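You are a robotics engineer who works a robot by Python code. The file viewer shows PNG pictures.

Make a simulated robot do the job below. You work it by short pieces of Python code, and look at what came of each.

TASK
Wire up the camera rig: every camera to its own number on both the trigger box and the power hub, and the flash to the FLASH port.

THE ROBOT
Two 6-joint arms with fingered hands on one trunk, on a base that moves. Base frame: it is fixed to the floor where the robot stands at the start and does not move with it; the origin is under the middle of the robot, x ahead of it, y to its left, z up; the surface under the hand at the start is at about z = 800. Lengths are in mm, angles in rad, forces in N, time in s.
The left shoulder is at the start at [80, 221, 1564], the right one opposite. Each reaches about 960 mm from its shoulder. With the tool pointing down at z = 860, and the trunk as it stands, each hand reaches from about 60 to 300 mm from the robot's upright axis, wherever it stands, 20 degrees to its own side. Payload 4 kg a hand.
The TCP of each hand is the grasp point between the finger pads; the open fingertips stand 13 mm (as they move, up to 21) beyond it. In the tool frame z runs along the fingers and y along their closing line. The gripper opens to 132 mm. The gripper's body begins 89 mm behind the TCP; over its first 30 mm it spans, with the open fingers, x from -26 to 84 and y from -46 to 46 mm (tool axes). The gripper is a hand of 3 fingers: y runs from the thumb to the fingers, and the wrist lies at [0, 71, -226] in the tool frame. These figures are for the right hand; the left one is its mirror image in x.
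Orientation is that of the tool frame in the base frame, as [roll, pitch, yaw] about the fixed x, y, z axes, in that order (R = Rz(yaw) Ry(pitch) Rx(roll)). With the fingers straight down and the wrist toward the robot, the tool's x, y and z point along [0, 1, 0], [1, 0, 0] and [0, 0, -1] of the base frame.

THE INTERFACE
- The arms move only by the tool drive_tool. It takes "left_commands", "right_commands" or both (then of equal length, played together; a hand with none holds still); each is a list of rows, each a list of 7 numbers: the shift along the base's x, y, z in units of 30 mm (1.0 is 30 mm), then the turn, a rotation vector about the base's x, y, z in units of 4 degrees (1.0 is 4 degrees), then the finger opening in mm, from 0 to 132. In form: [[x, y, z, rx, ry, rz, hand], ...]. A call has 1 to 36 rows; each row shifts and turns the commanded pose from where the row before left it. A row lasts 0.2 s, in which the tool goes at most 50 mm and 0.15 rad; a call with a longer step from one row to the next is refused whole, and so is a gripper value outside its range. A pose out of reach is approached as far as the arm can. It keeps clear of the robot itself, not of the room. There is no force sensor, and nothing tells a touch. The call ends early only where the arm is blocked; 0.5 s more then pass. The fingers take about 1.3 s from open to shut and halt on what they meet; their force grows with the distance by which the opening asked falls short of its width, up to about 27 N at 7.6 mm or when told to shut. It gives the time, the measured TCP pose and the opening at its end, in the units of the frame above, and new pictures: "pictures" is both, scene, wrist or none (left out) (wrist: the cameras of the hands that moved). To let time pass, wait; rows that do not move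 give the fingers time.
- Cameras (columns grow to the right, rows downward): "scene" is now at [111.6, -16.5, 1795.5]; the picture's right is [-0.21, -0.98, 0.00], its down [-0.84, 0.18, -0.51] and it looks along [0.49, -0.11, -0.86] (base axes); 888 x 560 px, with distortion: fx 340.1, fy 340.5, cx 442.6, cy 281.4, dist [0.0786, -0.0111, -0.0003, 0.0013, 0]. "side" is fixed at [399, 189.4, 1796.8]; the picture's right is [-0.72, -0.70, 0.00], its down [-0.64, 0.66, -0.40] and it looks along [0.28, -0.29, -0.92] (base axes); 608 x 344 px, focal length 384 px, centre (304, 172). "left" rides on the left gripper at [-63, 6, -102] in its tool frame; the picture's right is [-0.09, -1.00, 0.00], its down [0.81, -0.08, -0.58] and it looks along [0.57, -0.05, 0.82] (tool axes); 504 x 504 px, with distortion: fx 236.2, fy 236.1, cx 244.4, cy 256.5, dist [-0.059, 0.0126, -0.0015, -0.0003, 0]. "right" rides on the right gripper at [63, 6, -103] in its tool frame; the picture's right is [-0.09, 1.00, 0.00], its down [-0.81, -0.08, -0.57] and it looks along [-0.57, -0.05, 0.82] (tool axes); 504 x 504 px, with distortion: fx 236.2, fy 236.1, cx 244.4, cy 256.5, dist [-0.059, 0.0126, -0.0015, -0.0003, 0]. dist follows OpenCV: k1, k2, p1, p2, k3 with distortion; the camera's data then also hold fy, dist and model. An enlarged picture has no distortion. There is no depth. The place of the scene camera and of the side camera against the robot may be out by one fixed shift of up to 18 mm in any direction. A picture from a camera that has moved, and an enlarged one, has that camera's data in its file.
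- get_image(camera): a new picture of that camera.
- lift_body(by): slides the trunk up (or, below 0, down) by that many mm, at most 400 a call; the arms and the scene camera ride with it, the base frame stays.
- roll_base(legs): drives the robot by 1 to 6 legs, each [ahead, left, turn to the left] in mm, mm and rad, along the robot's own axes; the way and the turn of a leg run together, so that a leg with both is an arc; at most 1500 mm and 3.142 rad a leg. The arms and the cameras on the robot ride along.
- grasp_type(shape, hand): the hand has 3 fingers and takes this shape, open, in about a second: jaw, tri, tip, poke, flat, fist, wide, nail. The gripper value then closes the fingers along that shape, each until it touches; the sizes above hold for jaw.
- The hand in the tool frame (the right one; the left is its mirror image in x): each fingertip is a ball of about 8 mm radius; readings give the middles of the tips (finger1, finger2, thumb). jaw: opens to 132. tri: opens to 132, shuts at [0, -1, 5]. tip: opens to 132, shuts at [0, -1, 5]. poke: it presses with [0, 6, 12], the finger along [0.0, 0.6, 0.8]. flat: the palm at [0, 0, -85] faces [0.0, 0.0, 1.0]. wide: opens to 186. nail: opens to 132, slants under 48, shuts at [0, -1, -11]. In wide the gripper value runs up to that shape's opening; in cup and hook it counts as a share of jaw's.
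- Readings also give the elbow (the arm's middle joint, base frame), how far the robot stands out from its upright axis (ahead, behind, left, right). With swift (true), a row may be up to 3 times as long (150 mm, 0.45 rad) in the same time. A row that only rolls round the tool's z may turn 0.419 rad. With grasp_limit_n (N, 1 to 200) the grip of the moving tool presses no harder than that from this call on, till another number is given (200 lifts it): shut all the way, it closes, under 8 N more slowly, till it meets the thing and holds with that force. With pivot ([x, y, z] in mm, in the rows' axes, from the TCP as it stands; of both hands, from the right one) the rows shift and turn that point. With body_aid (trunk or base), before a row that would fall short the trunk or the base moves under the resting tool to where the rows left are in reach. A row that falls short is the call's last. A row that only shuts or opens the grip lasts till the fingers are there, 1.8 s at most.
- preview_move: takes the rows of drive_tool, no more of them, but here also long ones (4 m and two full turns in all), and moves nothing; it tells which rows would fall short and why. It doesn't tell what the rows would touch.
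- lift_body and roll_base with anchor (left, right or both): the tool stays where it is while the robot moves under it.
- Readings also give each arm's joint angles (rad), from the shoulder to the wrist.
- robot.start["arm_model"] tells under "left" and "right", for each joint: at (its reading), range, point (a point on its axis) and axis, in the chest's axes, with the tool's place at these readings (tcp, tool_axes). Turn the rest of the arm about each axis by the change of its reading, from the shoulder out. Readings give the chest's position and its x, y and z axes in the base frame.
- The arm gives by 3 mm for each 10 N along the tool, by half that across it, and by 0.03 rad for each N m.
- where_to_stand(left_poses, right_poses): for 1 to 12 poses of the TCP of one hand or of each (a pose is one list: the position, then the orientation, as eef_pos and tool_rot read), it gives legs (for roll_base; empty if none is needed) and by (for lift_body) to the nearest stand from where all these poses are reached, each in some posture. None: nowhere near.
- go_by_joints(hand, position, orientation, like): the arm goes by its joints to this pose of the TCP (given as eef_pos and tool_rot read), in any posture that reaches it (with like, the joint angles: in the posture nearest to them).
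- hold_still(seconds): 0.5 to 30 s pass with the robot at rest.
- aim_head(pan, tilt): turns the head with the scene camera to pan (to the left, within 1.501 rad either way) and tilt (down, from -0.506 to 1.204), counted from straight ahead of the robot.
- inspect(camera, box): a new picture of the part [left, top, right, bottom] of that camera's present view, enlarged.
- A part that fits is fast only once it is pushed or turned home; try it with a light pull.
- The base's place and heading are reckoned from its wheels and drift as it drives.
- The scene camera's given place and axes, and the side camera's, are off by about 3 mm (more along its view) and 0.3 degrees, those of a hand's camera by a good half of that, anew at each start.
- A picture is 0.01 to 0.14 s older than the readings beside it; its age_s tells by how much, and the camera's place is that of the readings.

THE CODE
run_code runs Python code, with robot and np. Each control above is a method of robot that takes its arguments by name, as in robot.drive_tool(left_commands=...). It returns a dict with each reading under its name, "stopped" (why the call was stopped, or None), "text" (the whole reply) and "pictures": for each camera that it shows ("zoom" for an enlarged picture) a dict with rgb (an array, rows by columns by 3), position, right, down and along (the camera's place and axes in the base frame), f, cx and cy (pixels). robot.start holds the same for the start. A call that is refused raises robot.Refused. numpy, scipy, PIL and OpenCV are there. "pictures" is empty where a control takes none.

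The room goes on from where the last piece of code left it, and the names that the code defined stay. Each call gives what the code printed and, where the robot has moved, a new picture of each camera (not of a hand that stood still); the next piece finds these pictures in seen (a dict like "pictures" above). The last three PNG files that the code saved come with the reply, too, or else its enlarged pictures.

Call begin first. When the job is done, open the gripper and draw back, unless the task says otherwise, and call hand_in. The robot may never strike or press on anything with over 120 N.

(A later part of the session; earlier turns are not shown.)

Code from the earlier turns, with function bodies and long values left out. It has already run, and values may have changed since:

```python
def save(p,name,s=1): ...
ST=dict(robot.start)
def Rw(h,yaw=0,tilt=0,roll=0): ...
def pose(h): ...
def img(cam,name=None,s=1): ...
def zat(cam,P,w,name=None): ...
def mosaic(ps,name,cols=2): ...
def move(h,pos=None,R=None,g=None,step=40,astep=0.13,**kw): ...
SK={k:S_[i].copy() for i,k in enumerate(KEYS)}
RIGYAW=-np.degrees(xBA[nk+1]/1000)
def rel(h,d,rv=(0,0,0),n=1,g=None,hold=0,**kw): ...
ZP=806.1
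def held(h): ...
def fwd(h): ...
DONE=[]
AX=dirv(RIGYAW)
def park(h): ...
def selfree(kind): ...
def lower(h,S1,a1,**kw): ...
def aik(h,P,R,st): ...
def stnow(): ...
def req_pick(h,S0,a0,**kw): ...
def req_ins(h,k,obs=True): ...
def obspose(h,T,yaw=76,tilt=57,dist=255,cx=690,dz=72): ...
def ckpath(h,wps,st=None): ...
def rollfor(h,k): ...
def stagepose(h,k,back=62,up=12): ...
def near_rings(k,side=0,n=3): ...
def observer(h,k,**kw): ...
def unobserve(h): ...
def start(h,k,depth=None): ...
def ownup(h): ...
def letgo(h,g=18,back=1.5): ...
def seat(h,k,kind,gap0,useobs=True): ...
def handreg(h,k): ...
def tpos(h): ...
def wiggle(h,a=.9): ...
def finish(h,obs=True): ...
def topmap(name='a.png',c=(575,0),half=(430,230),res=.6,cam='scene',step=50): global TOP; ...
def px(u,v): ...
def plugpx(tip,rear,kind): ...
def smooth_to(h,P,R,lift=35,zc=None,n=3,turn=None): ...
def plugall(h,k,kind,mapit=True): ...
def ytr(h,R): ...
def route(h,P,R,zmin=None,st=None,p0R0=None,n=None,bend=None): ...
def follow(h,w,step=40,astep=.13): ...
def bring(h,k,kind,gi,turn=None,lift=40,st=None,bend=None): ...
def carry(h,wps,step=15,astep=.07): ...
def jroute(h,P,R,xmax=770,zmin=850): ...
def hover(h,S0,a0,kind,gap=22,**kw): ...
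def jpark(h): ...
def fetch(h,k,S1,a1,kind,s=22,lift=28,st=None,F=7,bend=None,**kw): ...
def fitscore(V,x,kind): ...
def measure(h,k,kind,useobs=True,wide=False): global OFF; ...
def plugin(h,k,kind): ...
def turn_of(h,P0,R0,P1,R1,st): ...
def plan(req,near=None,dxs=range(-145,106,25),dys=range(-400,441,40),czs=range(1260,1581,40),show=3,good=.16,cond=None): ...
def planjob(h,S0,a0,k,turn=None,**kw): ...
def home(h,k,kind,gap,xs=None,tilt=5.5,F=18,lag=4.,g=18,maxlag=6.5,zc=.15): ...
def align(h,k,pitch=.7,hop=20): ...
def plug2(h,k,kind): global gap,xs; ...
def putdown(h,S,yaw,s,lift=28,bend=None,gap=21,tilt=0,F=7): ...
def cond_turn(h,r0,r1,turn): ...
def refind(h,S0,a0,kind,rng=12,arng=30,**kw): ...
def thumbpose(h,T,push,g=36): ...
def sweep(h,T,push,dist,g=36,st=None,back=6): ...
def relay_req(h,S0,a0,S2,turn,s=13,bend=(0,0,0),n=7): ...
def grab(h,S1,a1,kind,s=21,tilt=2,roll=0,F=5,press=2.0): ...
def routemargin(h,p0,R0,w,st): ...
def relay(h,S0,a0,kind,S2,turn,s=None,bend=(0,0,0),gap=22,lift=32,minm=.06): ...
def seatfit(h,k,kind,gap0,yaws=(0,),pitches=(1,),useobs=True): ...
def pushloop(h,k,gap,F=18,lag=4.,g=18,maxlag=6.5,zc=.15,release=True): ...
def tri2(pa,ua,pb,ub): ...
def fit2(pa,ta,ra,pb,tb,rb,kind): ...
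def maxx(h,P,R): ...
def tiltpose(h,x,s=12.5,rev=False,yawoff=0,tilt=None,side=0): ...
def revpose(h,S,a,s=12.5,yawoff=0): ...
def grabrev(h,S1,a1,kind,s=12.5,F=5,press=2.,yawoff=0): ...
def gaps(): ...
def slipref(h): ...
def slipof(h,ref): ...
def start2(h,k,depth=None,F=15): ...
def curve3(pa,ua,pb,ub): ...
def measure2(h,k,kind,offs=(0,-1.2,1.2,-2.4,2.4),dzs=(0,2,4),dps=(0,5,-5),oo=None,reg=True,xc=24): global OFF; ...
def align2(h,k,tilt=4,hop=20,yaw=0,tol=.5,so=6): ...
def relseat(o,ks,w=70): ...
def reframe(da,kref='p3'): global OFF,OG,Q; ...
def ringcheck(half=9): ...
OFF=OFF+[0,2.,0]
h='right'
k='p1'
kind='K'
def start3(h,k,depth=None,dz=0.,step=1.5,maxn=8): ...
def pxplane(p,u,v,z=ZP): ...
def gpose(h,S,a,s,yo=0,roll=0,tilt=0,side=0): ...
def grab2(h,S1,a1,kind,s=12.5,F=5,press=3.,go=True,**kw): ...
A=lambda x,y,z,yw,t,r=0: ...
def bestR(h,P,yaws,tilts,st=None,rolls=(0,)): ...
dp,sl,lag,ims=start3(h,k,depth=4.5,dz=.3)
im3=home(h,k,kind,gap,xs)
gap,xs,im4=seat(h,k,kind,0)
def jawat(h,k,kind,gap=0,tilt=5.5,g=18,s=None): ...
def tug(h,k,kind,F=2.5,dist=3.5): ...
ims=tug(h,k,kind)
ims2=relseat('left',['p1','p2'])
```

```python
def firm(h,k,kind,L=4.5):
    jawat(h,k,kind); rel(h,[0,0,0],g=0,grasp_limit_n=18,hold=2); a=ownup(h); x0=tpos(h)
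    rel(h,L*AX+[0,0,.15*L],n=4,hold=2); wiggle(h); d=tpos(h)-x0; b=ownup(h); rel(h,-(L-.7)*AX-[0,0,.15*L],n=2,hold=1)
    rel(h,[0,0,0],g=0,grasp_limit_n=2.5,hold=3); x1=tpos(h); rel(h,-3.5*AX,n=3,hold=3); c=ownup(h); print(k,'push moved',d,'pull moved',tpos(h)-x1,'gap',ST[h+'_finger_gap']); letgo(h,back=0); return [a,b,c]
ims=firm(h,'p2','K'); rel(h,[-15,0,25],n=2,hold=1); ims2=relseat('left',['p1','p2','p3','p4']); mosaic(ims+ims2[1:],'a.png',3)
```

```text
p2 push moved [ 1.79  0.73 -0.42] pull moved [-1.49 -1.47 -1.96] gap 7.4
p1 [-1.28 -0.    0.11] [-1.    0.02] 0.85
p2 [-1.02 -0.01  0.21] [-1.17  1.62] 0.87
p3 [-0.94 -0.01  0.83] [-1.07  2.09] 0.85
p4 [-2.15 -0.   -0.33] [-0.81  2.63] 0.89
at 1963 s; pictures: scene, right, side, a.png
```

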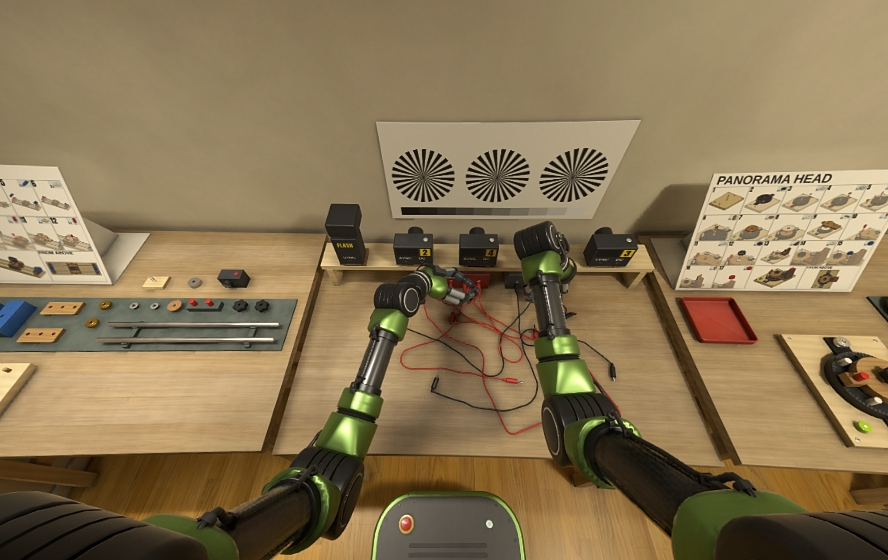

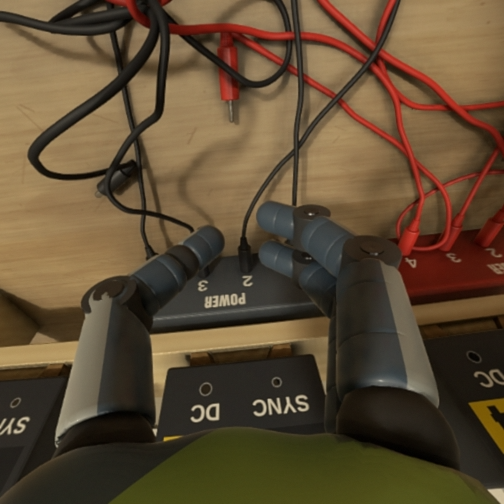

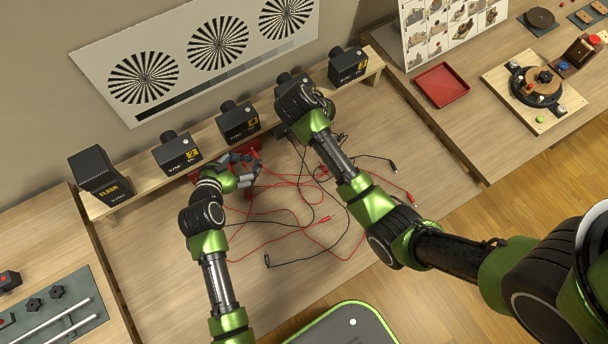

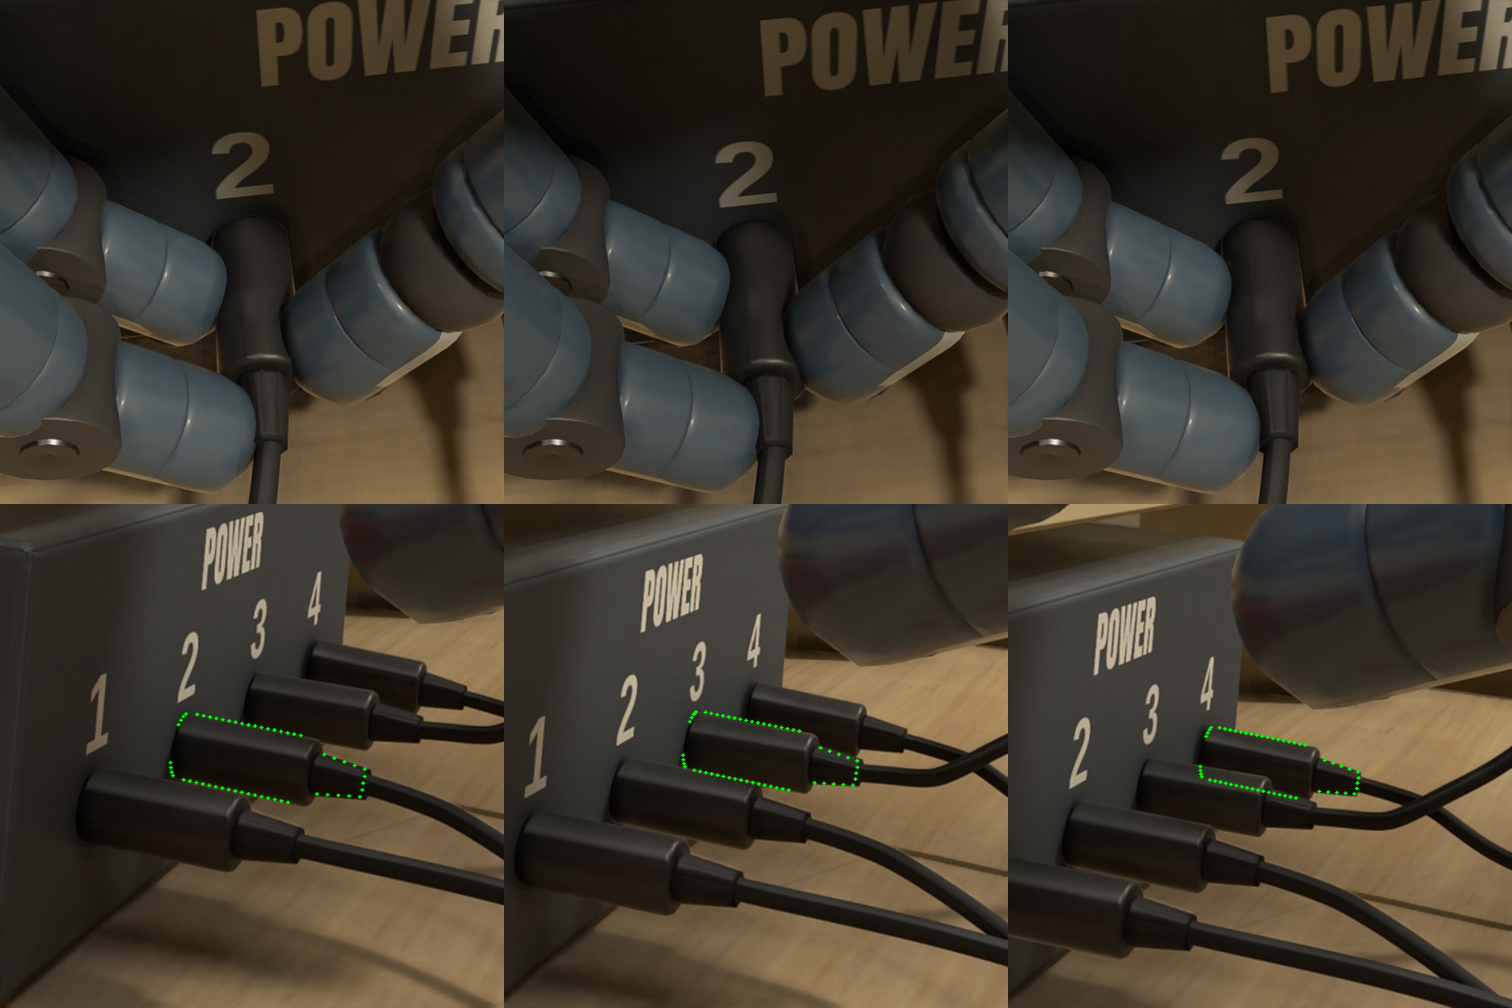

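```python
def firm2(h,k,kind,L=4.5,up=60):
    R=Rw(h,RIGYAW,5.5,rollfor(h,k)[1]); P=SK[k]-OFF+[-34,0,up]; p0=pose(h)[0]
    if p0[2]<P[2]-5: rel(h,[0,0,P[2]-p0[2]],n=3)
    move(h,P,R,g=18,step=20)
    jawat(h,k,kind); rel(h,[0,0,0],g=0,grasp_limit_n=18,hold=2); a=ownup(h); x0=tpos(h)
    rel(h,L*AX+[0,0,.15*L],n=4,hold=2); wiggle(h); d=tpos(h)-x0; b=ownup(h); rel(h,-(L-.7)*AX-[0,0,.15*L],n=2,hold=1)
    rel(h,[0,0,0],g=0,grasp_limit_n=2.5,hold=3); x1=tpos(h); rel(h,-3.*AX,n=3,hold=3); c=ownup(h); print(k,'push moved',d,'pull moved',tpos(h)-x1,'gap',ST[h+'_finger_gap'])
    rel(h,[0,0,0],g=18,hold=2); rel(h,[-3,0,22],n=3); rel(h,[-8,0,up-20],n=3,hold=2); return [a,b,c]
ims=firm2(h,'p4','K',up=70); ims2=relseat('left',['p1','p2','p3','p4']); mosaic(ims+ims2[1:],'a.png',3)
```

```text
p4 push moved [0.42 0.15 0.36] pull moved [-2.83  0.43  0.4 ] gap 6.2
p1 [-0.81  0.01  0.27] [-0.58  0.52] 0.91
p2 [-1.26 -0.    0.23] [-0.81  1.97] 0.93
p3 [-0.8  -0.01  0.77] [-1.02  1.99] 0.91
p4 [-1.36  0.   -0.44] [-0.76  3.39] 0.84
at 1984 s; pictures: scene, right, side, a.png
```

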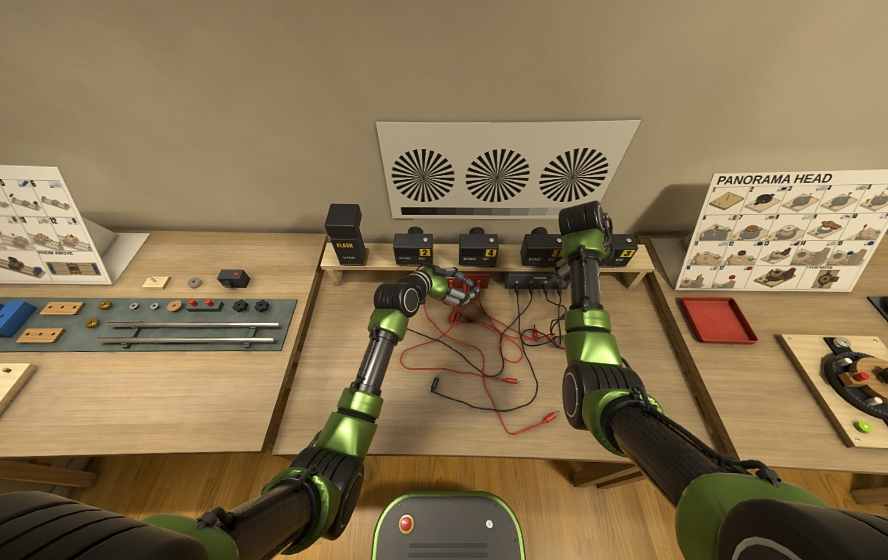

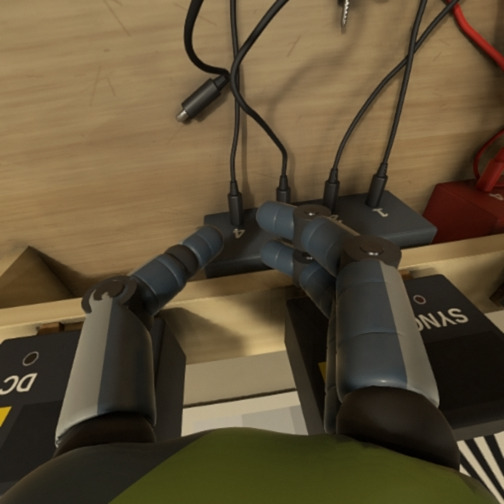

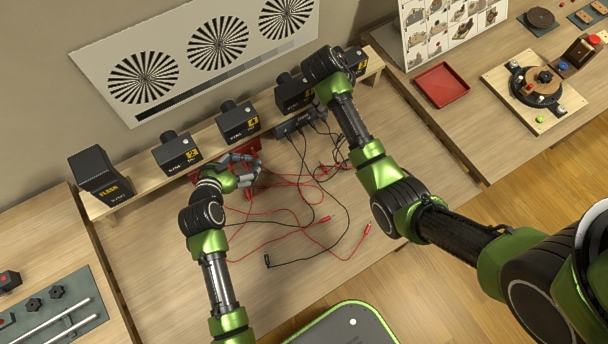

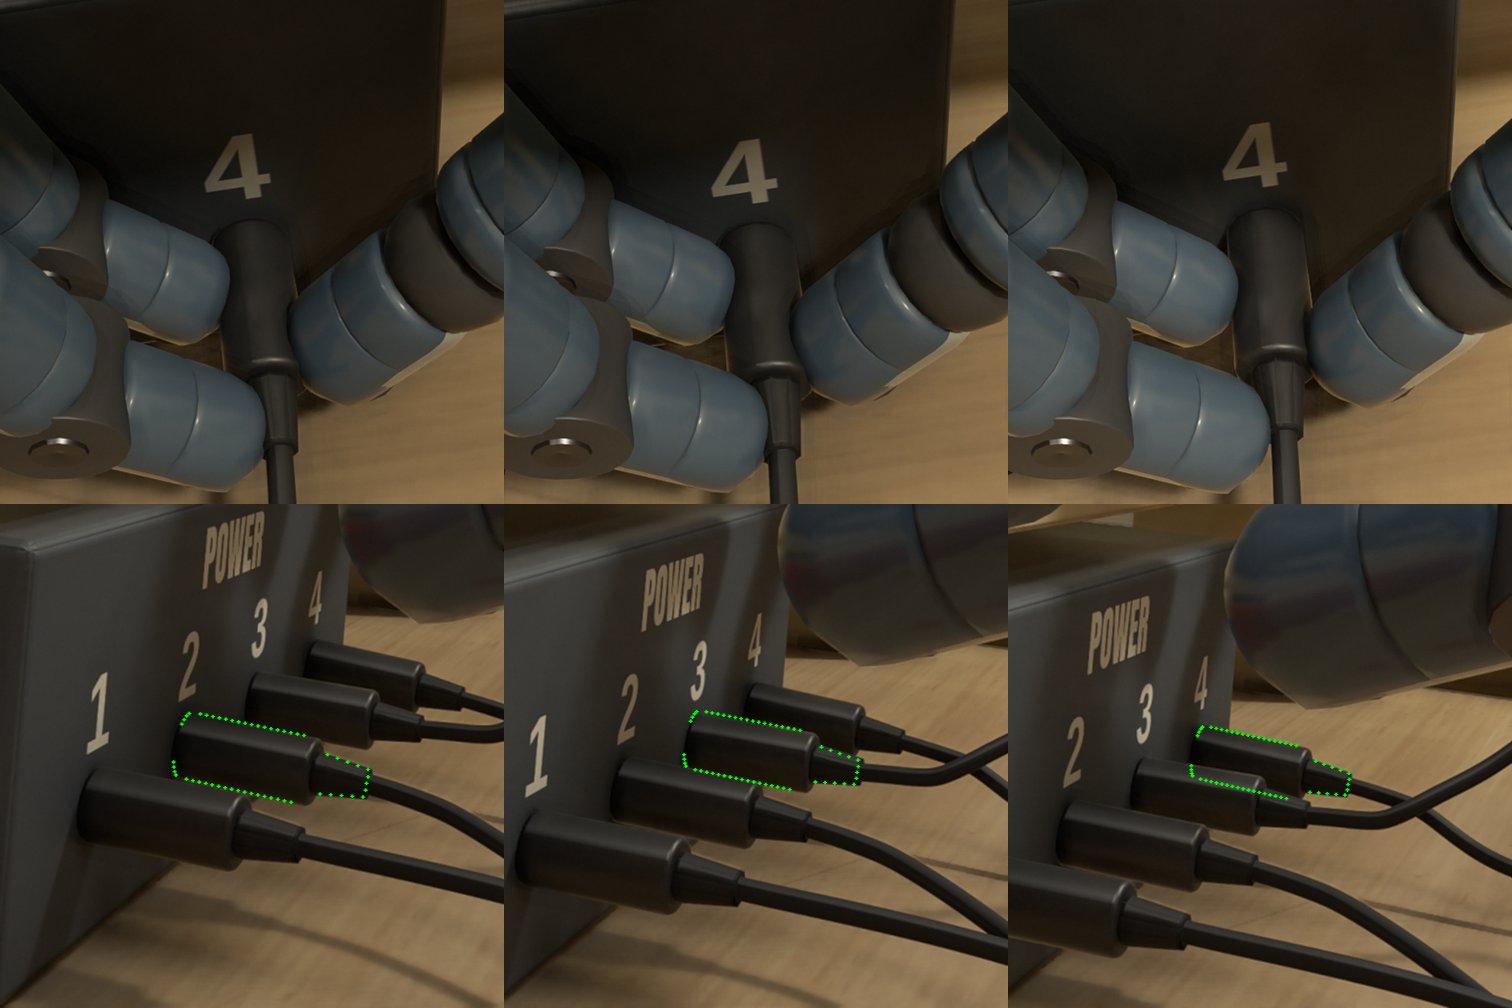

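```python
move(h,pose(h)[0]+[-60,0,50],Rw(h,0,20)); park(h)
ims=[]
for kk,ks in (('t4',['t4','t3']),('t1',['t2','t1','tF'])):
    P,R=obspose('left',SK[kk]-OFF,dz=95); w=[(P+[-15,0,10],R),(P,R)]; print(ckpath('left',w)[0])
    for a,b in w: move('left',a,b)
    rel('left',[0,0,0],hold=2); ims+=relseat('left',ks)
mosaic(ims,'a.png',3)
```

```text
0.26
t4 [-0.66 -0.   -0.33] [-1.58 -0.52] 0.84
t3 [-0.67  0.02 -0.42] [-1.09  0.13] 0.93
0.02
t2 [-0.79  0.    0.87] [-1.25 -0.7 ] 0.96
t1 [-0.86  0.01  0.86] [-1.29 -0.24] 0.98
tF [-1.05  0.01  1.08] [-3.78 -1.3 ] 0.96
at 1992 s; pictures: scene, right, left, side, a.png
```

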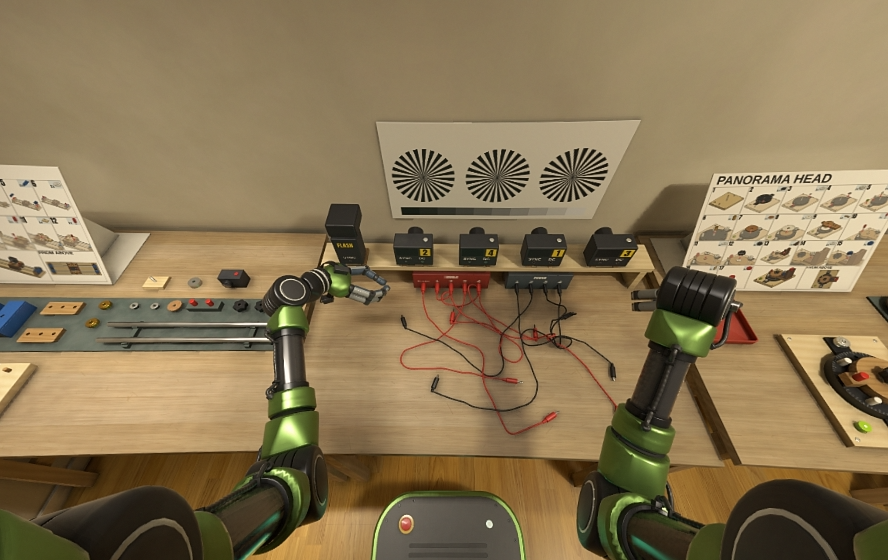

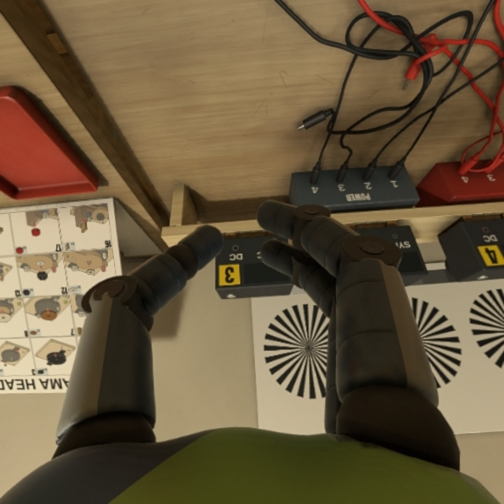

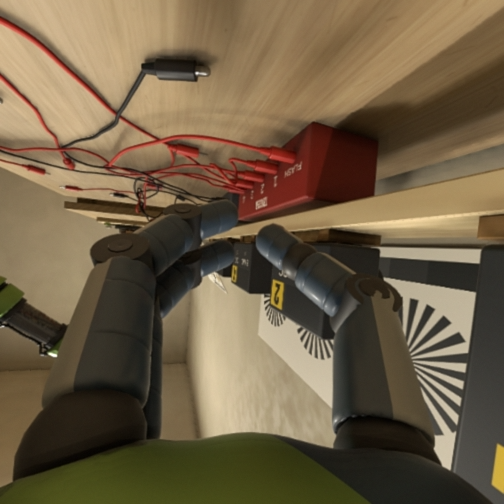

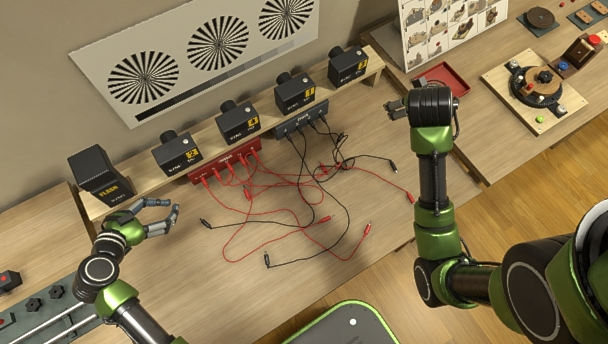

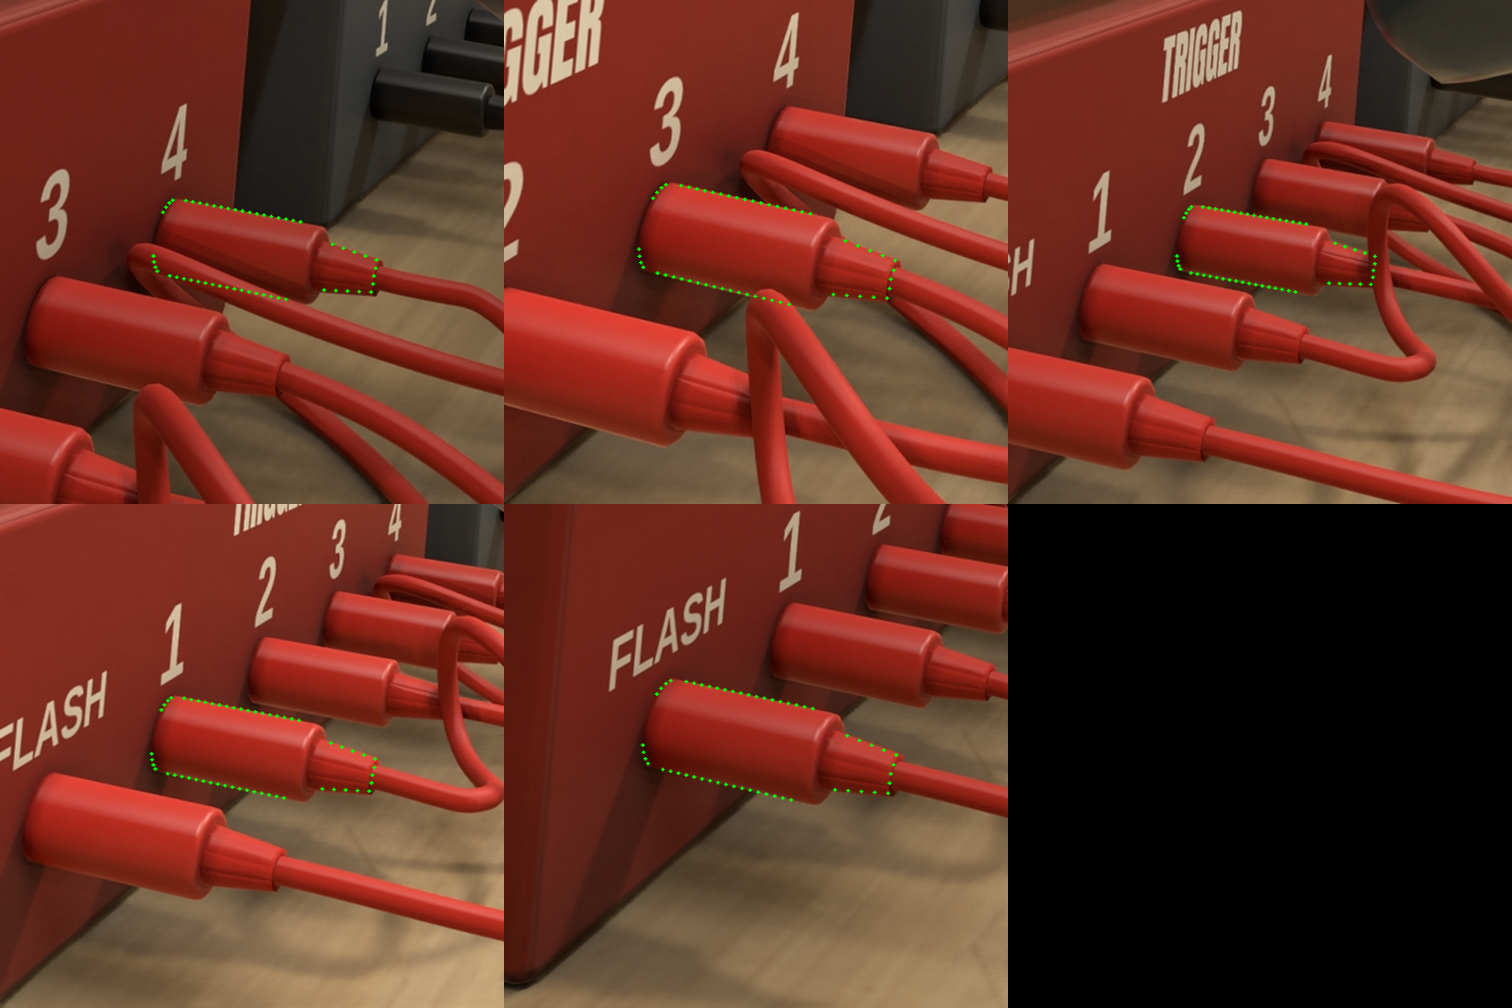

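```python
unobserve('right'); topmap('a.png',c=(590,0),half=(400,240),res=.5); topmap('c.png',c=(640,-170),half=(170,170),res=.22)
```

```text
at 1996 s; pictures: scene, left, side, a.png, c.png
```

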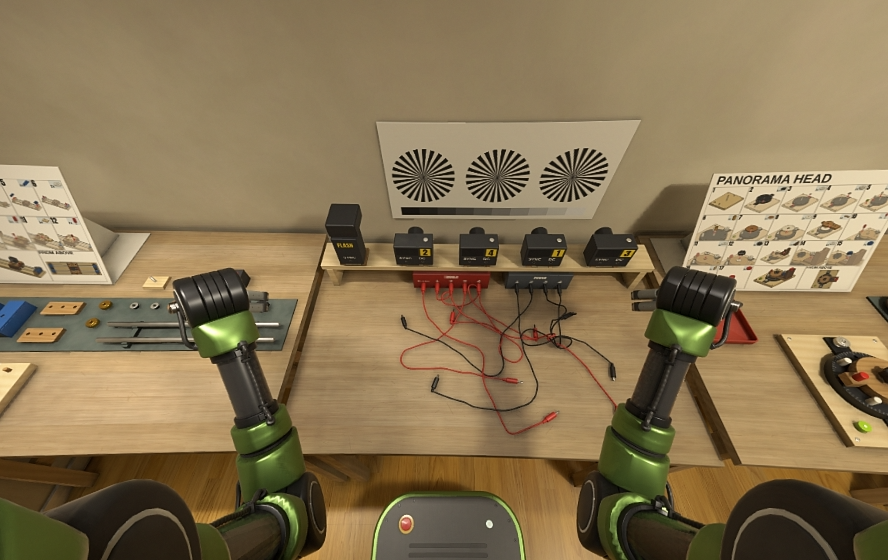

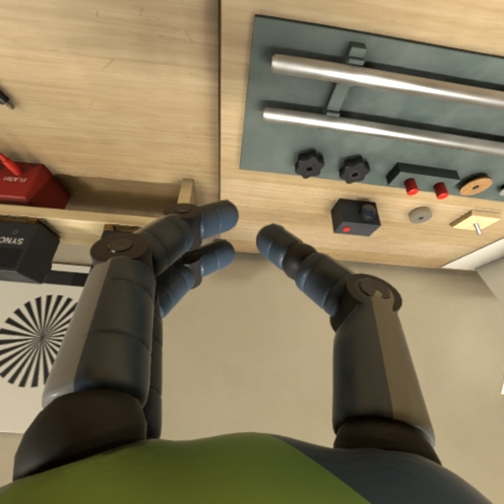

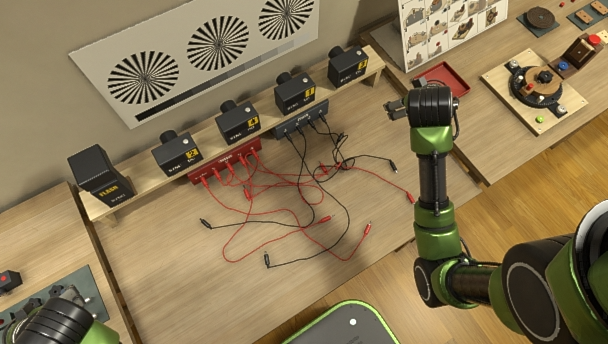

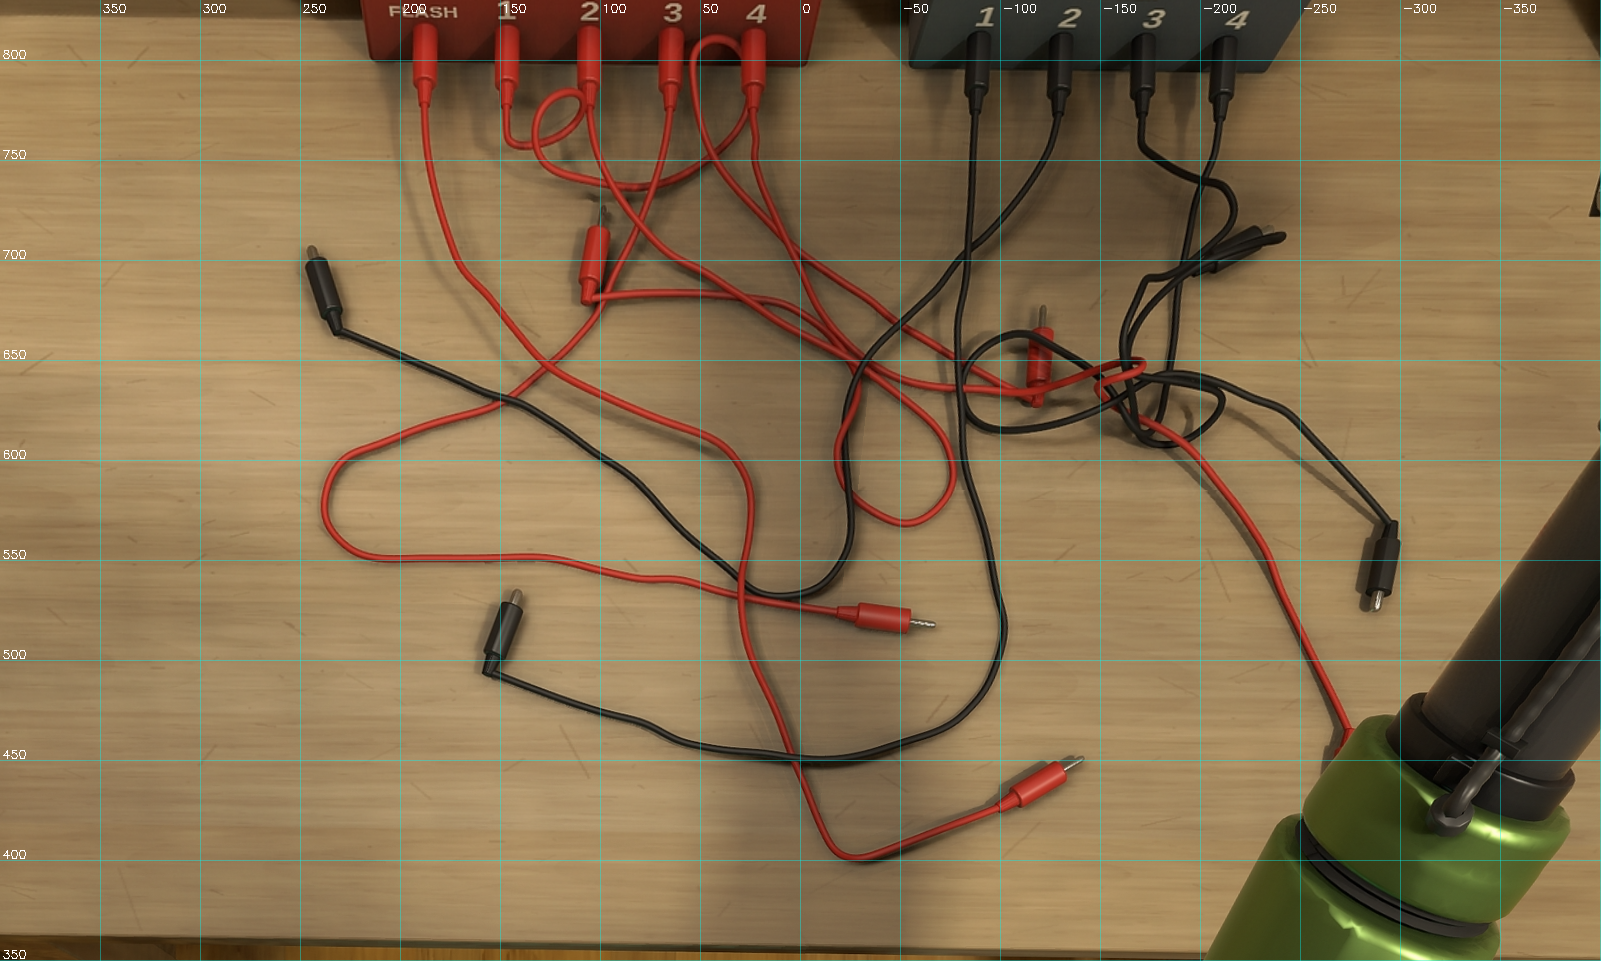

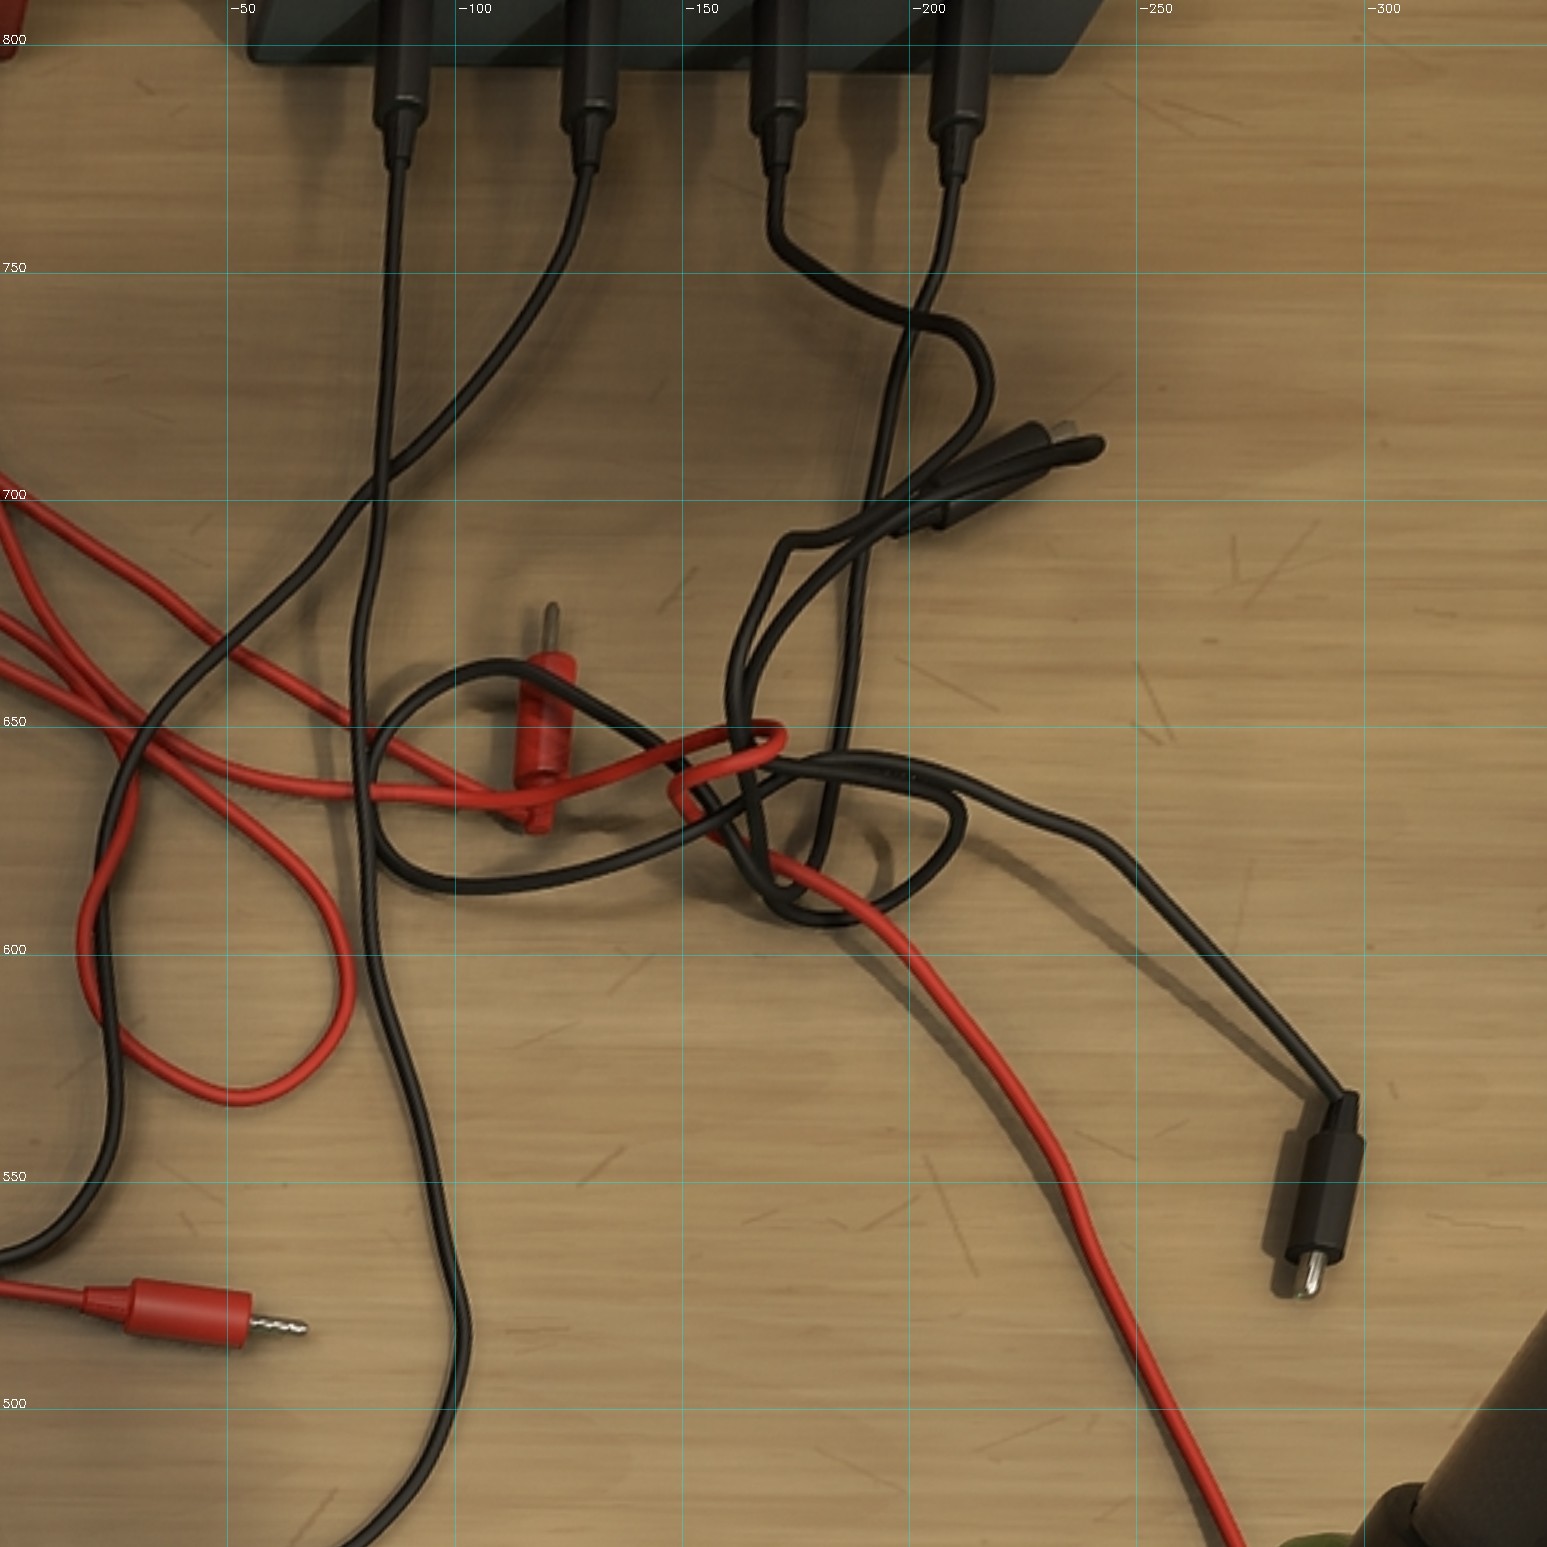

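```python
h='right'
w=[(np.array([640.,-345,935]),Rw(h,62,42))]; print(ckpath(h,w)); move(h,*w[0],g=130); rel(h,[0,0,0],hold=2)
pa=zat(h,[675,-185,835],230); pa0=img(h); pb=zat('scene',[675,-185,835],130); pc=zat('side',[675,-185,835],110)
save(pa,'a.png',2); mosaic([pb,pc],'b.png',1)
```

```text
(-0.14, array([ 0.8 ,  0.26,  0.  ,  1.64,  0.79, -1.32, -3.14]))
!! move off right [-2.16  1.65  9.6 ] [-0.29  1.27 -6.93] ['right hand out of reach, approached as far as the arm can: row 9 (row 9: joint 6 at its end (1 is at the shoulder); short by 11.0 mm and 0.122 rad)']
at 1998 s; pictures: scene, right, side, a.png, b.png
```

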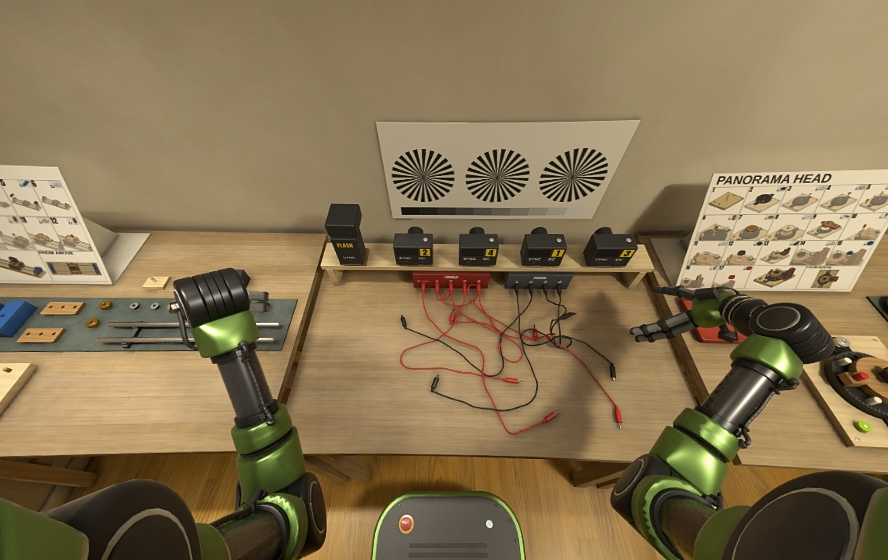

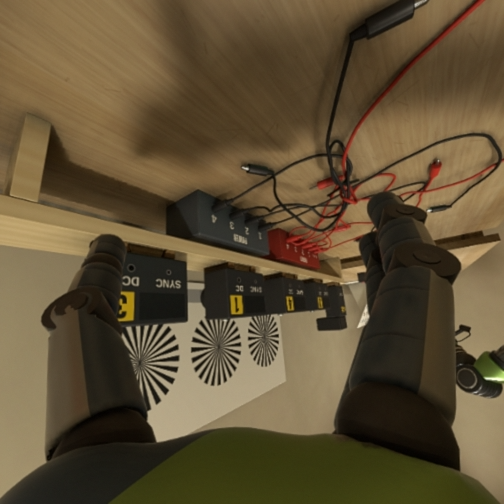

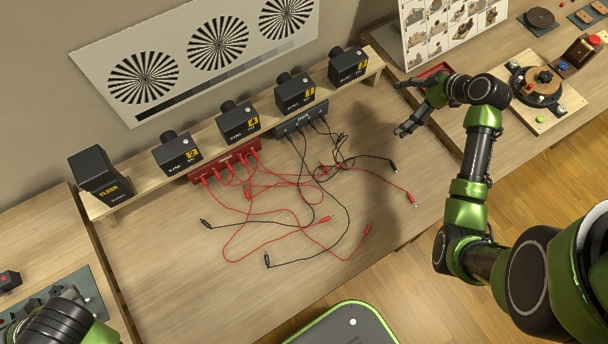

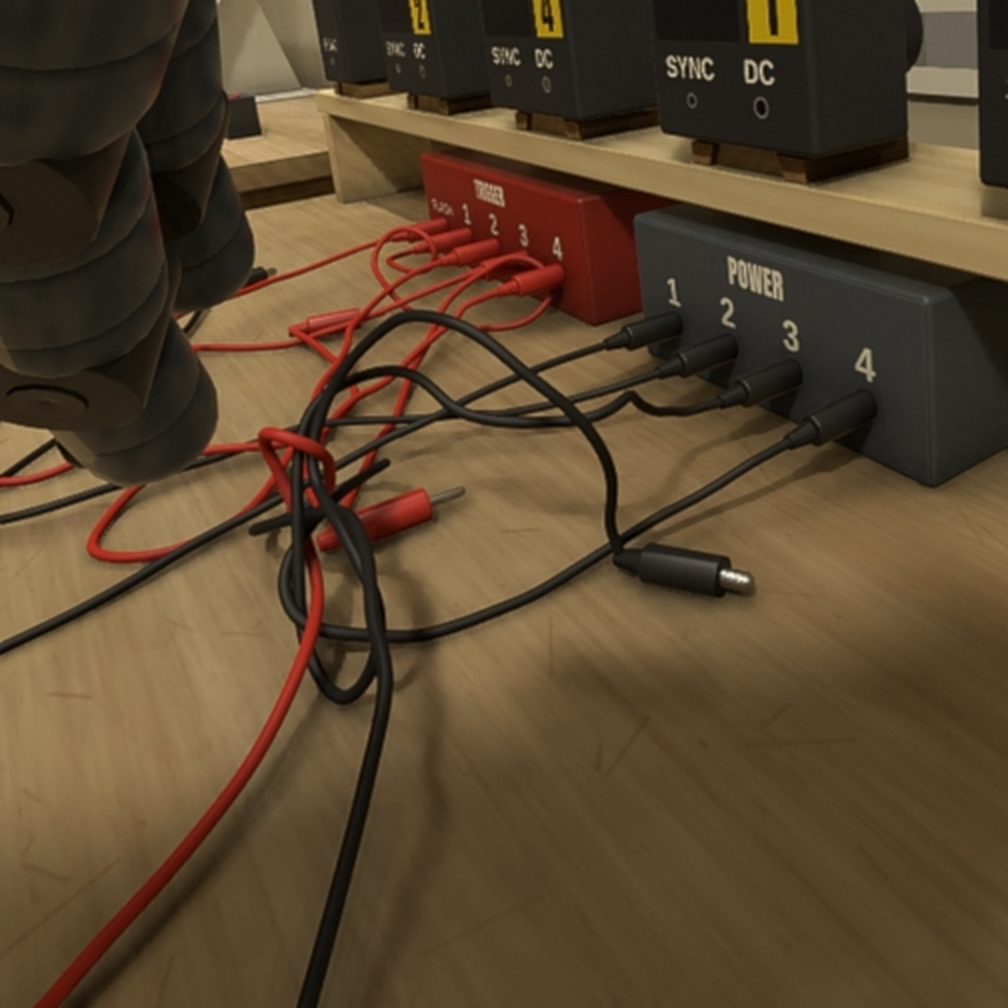

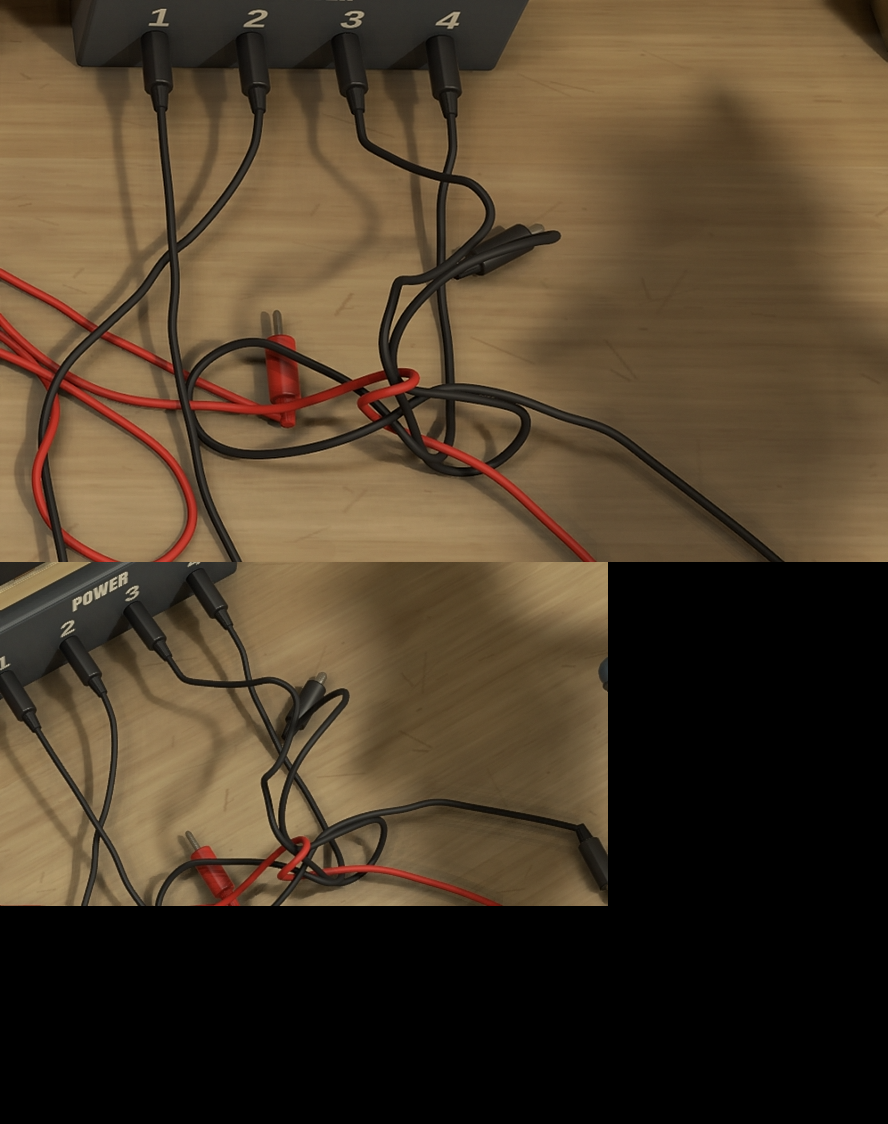

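```python
o=np.array([0,562.])
ca=curve3(pa,np.array([(618,560),(610,520),(608,465),(575,410),(520,365),(470,330),(410,315),(365,345),(330,385),(310,425)])/2,pc,np.array([(283,738),(290,728),(305,712),(330,695),(345,692),(347,705),(325,730),(295,775),(283,815),(290,840)])-o)
cb=curve3(pa,np.array([(720,403),(670,412),(632,395),(600,415),(520,422),(460,412),(410,375),(375,372),(335,390)])/2,pc,np.array([(168,658),(185,682),(240,685),(275,680),(297,705),(285,750),(263,780),(270,820),(290,850)])-o)
x,ims=fit2(pa,(754/2,583/2),(615/2,560/2),pb,(543,228),(455,277),'K'); mosaic(ims[:1],'a.png')
print(tri2(pa,(465/2,492/2),pb,(277,310)),tri2(pa,(318/2,543/2),pb,(288,426)))
```

```text
[309. 280.] [ 696.1 -193.9  803.2] 0.07
[305. 260.] [ 692.3 -198.9  821. ] 0.01
[304.  232.5] [ 687.2 -206.9  842.7] 4.6
[287.5 205. ] [ 681.4 -200.6  859.3] 6.31
[260.  182.5] [ 672.4 -193.2  875.5] 1.6
[235. 165.] [ 667.1 -176.1  883.6] 0.0
[205.  157.5] [ 650.9 -176.5  893.1] 0.11
[182.5 172.5] [ 643.7 -154.9  880.6] 0.04
[165.  192.5] [ 635.2 -142.3  867. ] 0.21
[155.  212.5] [ 628.3 -139.7  855.7] 0.04
[360.  201.5] [ 763.2 -156.8  817.7] 6.9
[335. 206.] [ 745.8 -153.8  821.6] 0.49
[316.  197.5] [ 729.8 -155.9  834.8] 0.14
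[300.  207.5] [ 700.2 -185.4  847.8] 0.47
[260. 211.] [ 677.9 -176.6  850.8] 0.17
[230. 206.] [ 665.5 -162.8  854.1] 0.17
[205.  187.5] [ 656.9 -148.4  864.7] 0.22
[187.5 186. ] [ 649.4 -139.5  865.6] 0.22
[167.5 195. ] [ 638.  -134.7  861.9] 0.54
[ 714.81 -237.8   807.56] [ 692.78 -197.79  806.43] 0.2059620620819062 0.4299041024985106 45.69095237633091 -61.164647933564744 1.418956211912256
[ 710.47 -228.74  807.41  -62.05    1.67] 0.9545454545454546 [1.  0.9]
(array([ 677.34, -123.64,  806.15]), np.float64(0.6445284231366588)) (array([ 627.37, -119.96,  806.68]), np.float64(1.2282449008869967))
at 1998 s; pictures: a.png
```

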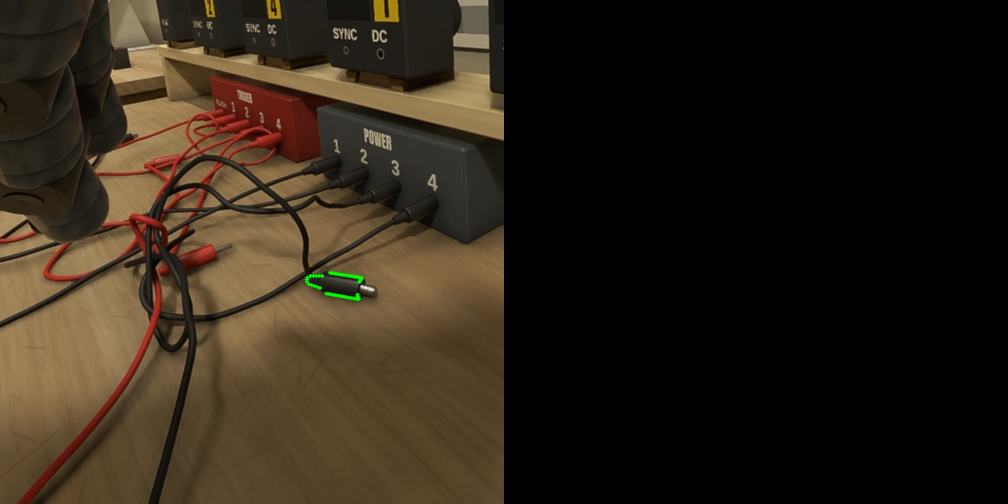

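```python
move('right',np.array([640.,-345,990]),Rw('right',20,35),g=20); park('right')
h='left'; kind='K'; S0=np.array([710.47,-228.74,ZP])-OFF; a0=-62.05
P,R=gpose(h,S0,a0,12.5,yo=10); P2,R2=gpose(h,np.array([715,-330,0.]),-38,12.5)
st,m=plan([(h,P,R),(h,P+[0,0,60],R),(h,P+[15,-35,110],R),(h,P2,R2),(h,P2+[0,0,60],R2)]); print(aik(h,P,R,st))
```

```text
plan [(0.2, [105, -160, 1260]), (0.16, [105, -200, 1340]), (0.25, [105, -200, 1300])]
(np.float64(0.395452617739692), array([-0.62,  0.54,  0.  ,  1.33, -0.69, -1.61, -1.98]))
at 2001 s; pictures: scene, right, side
```

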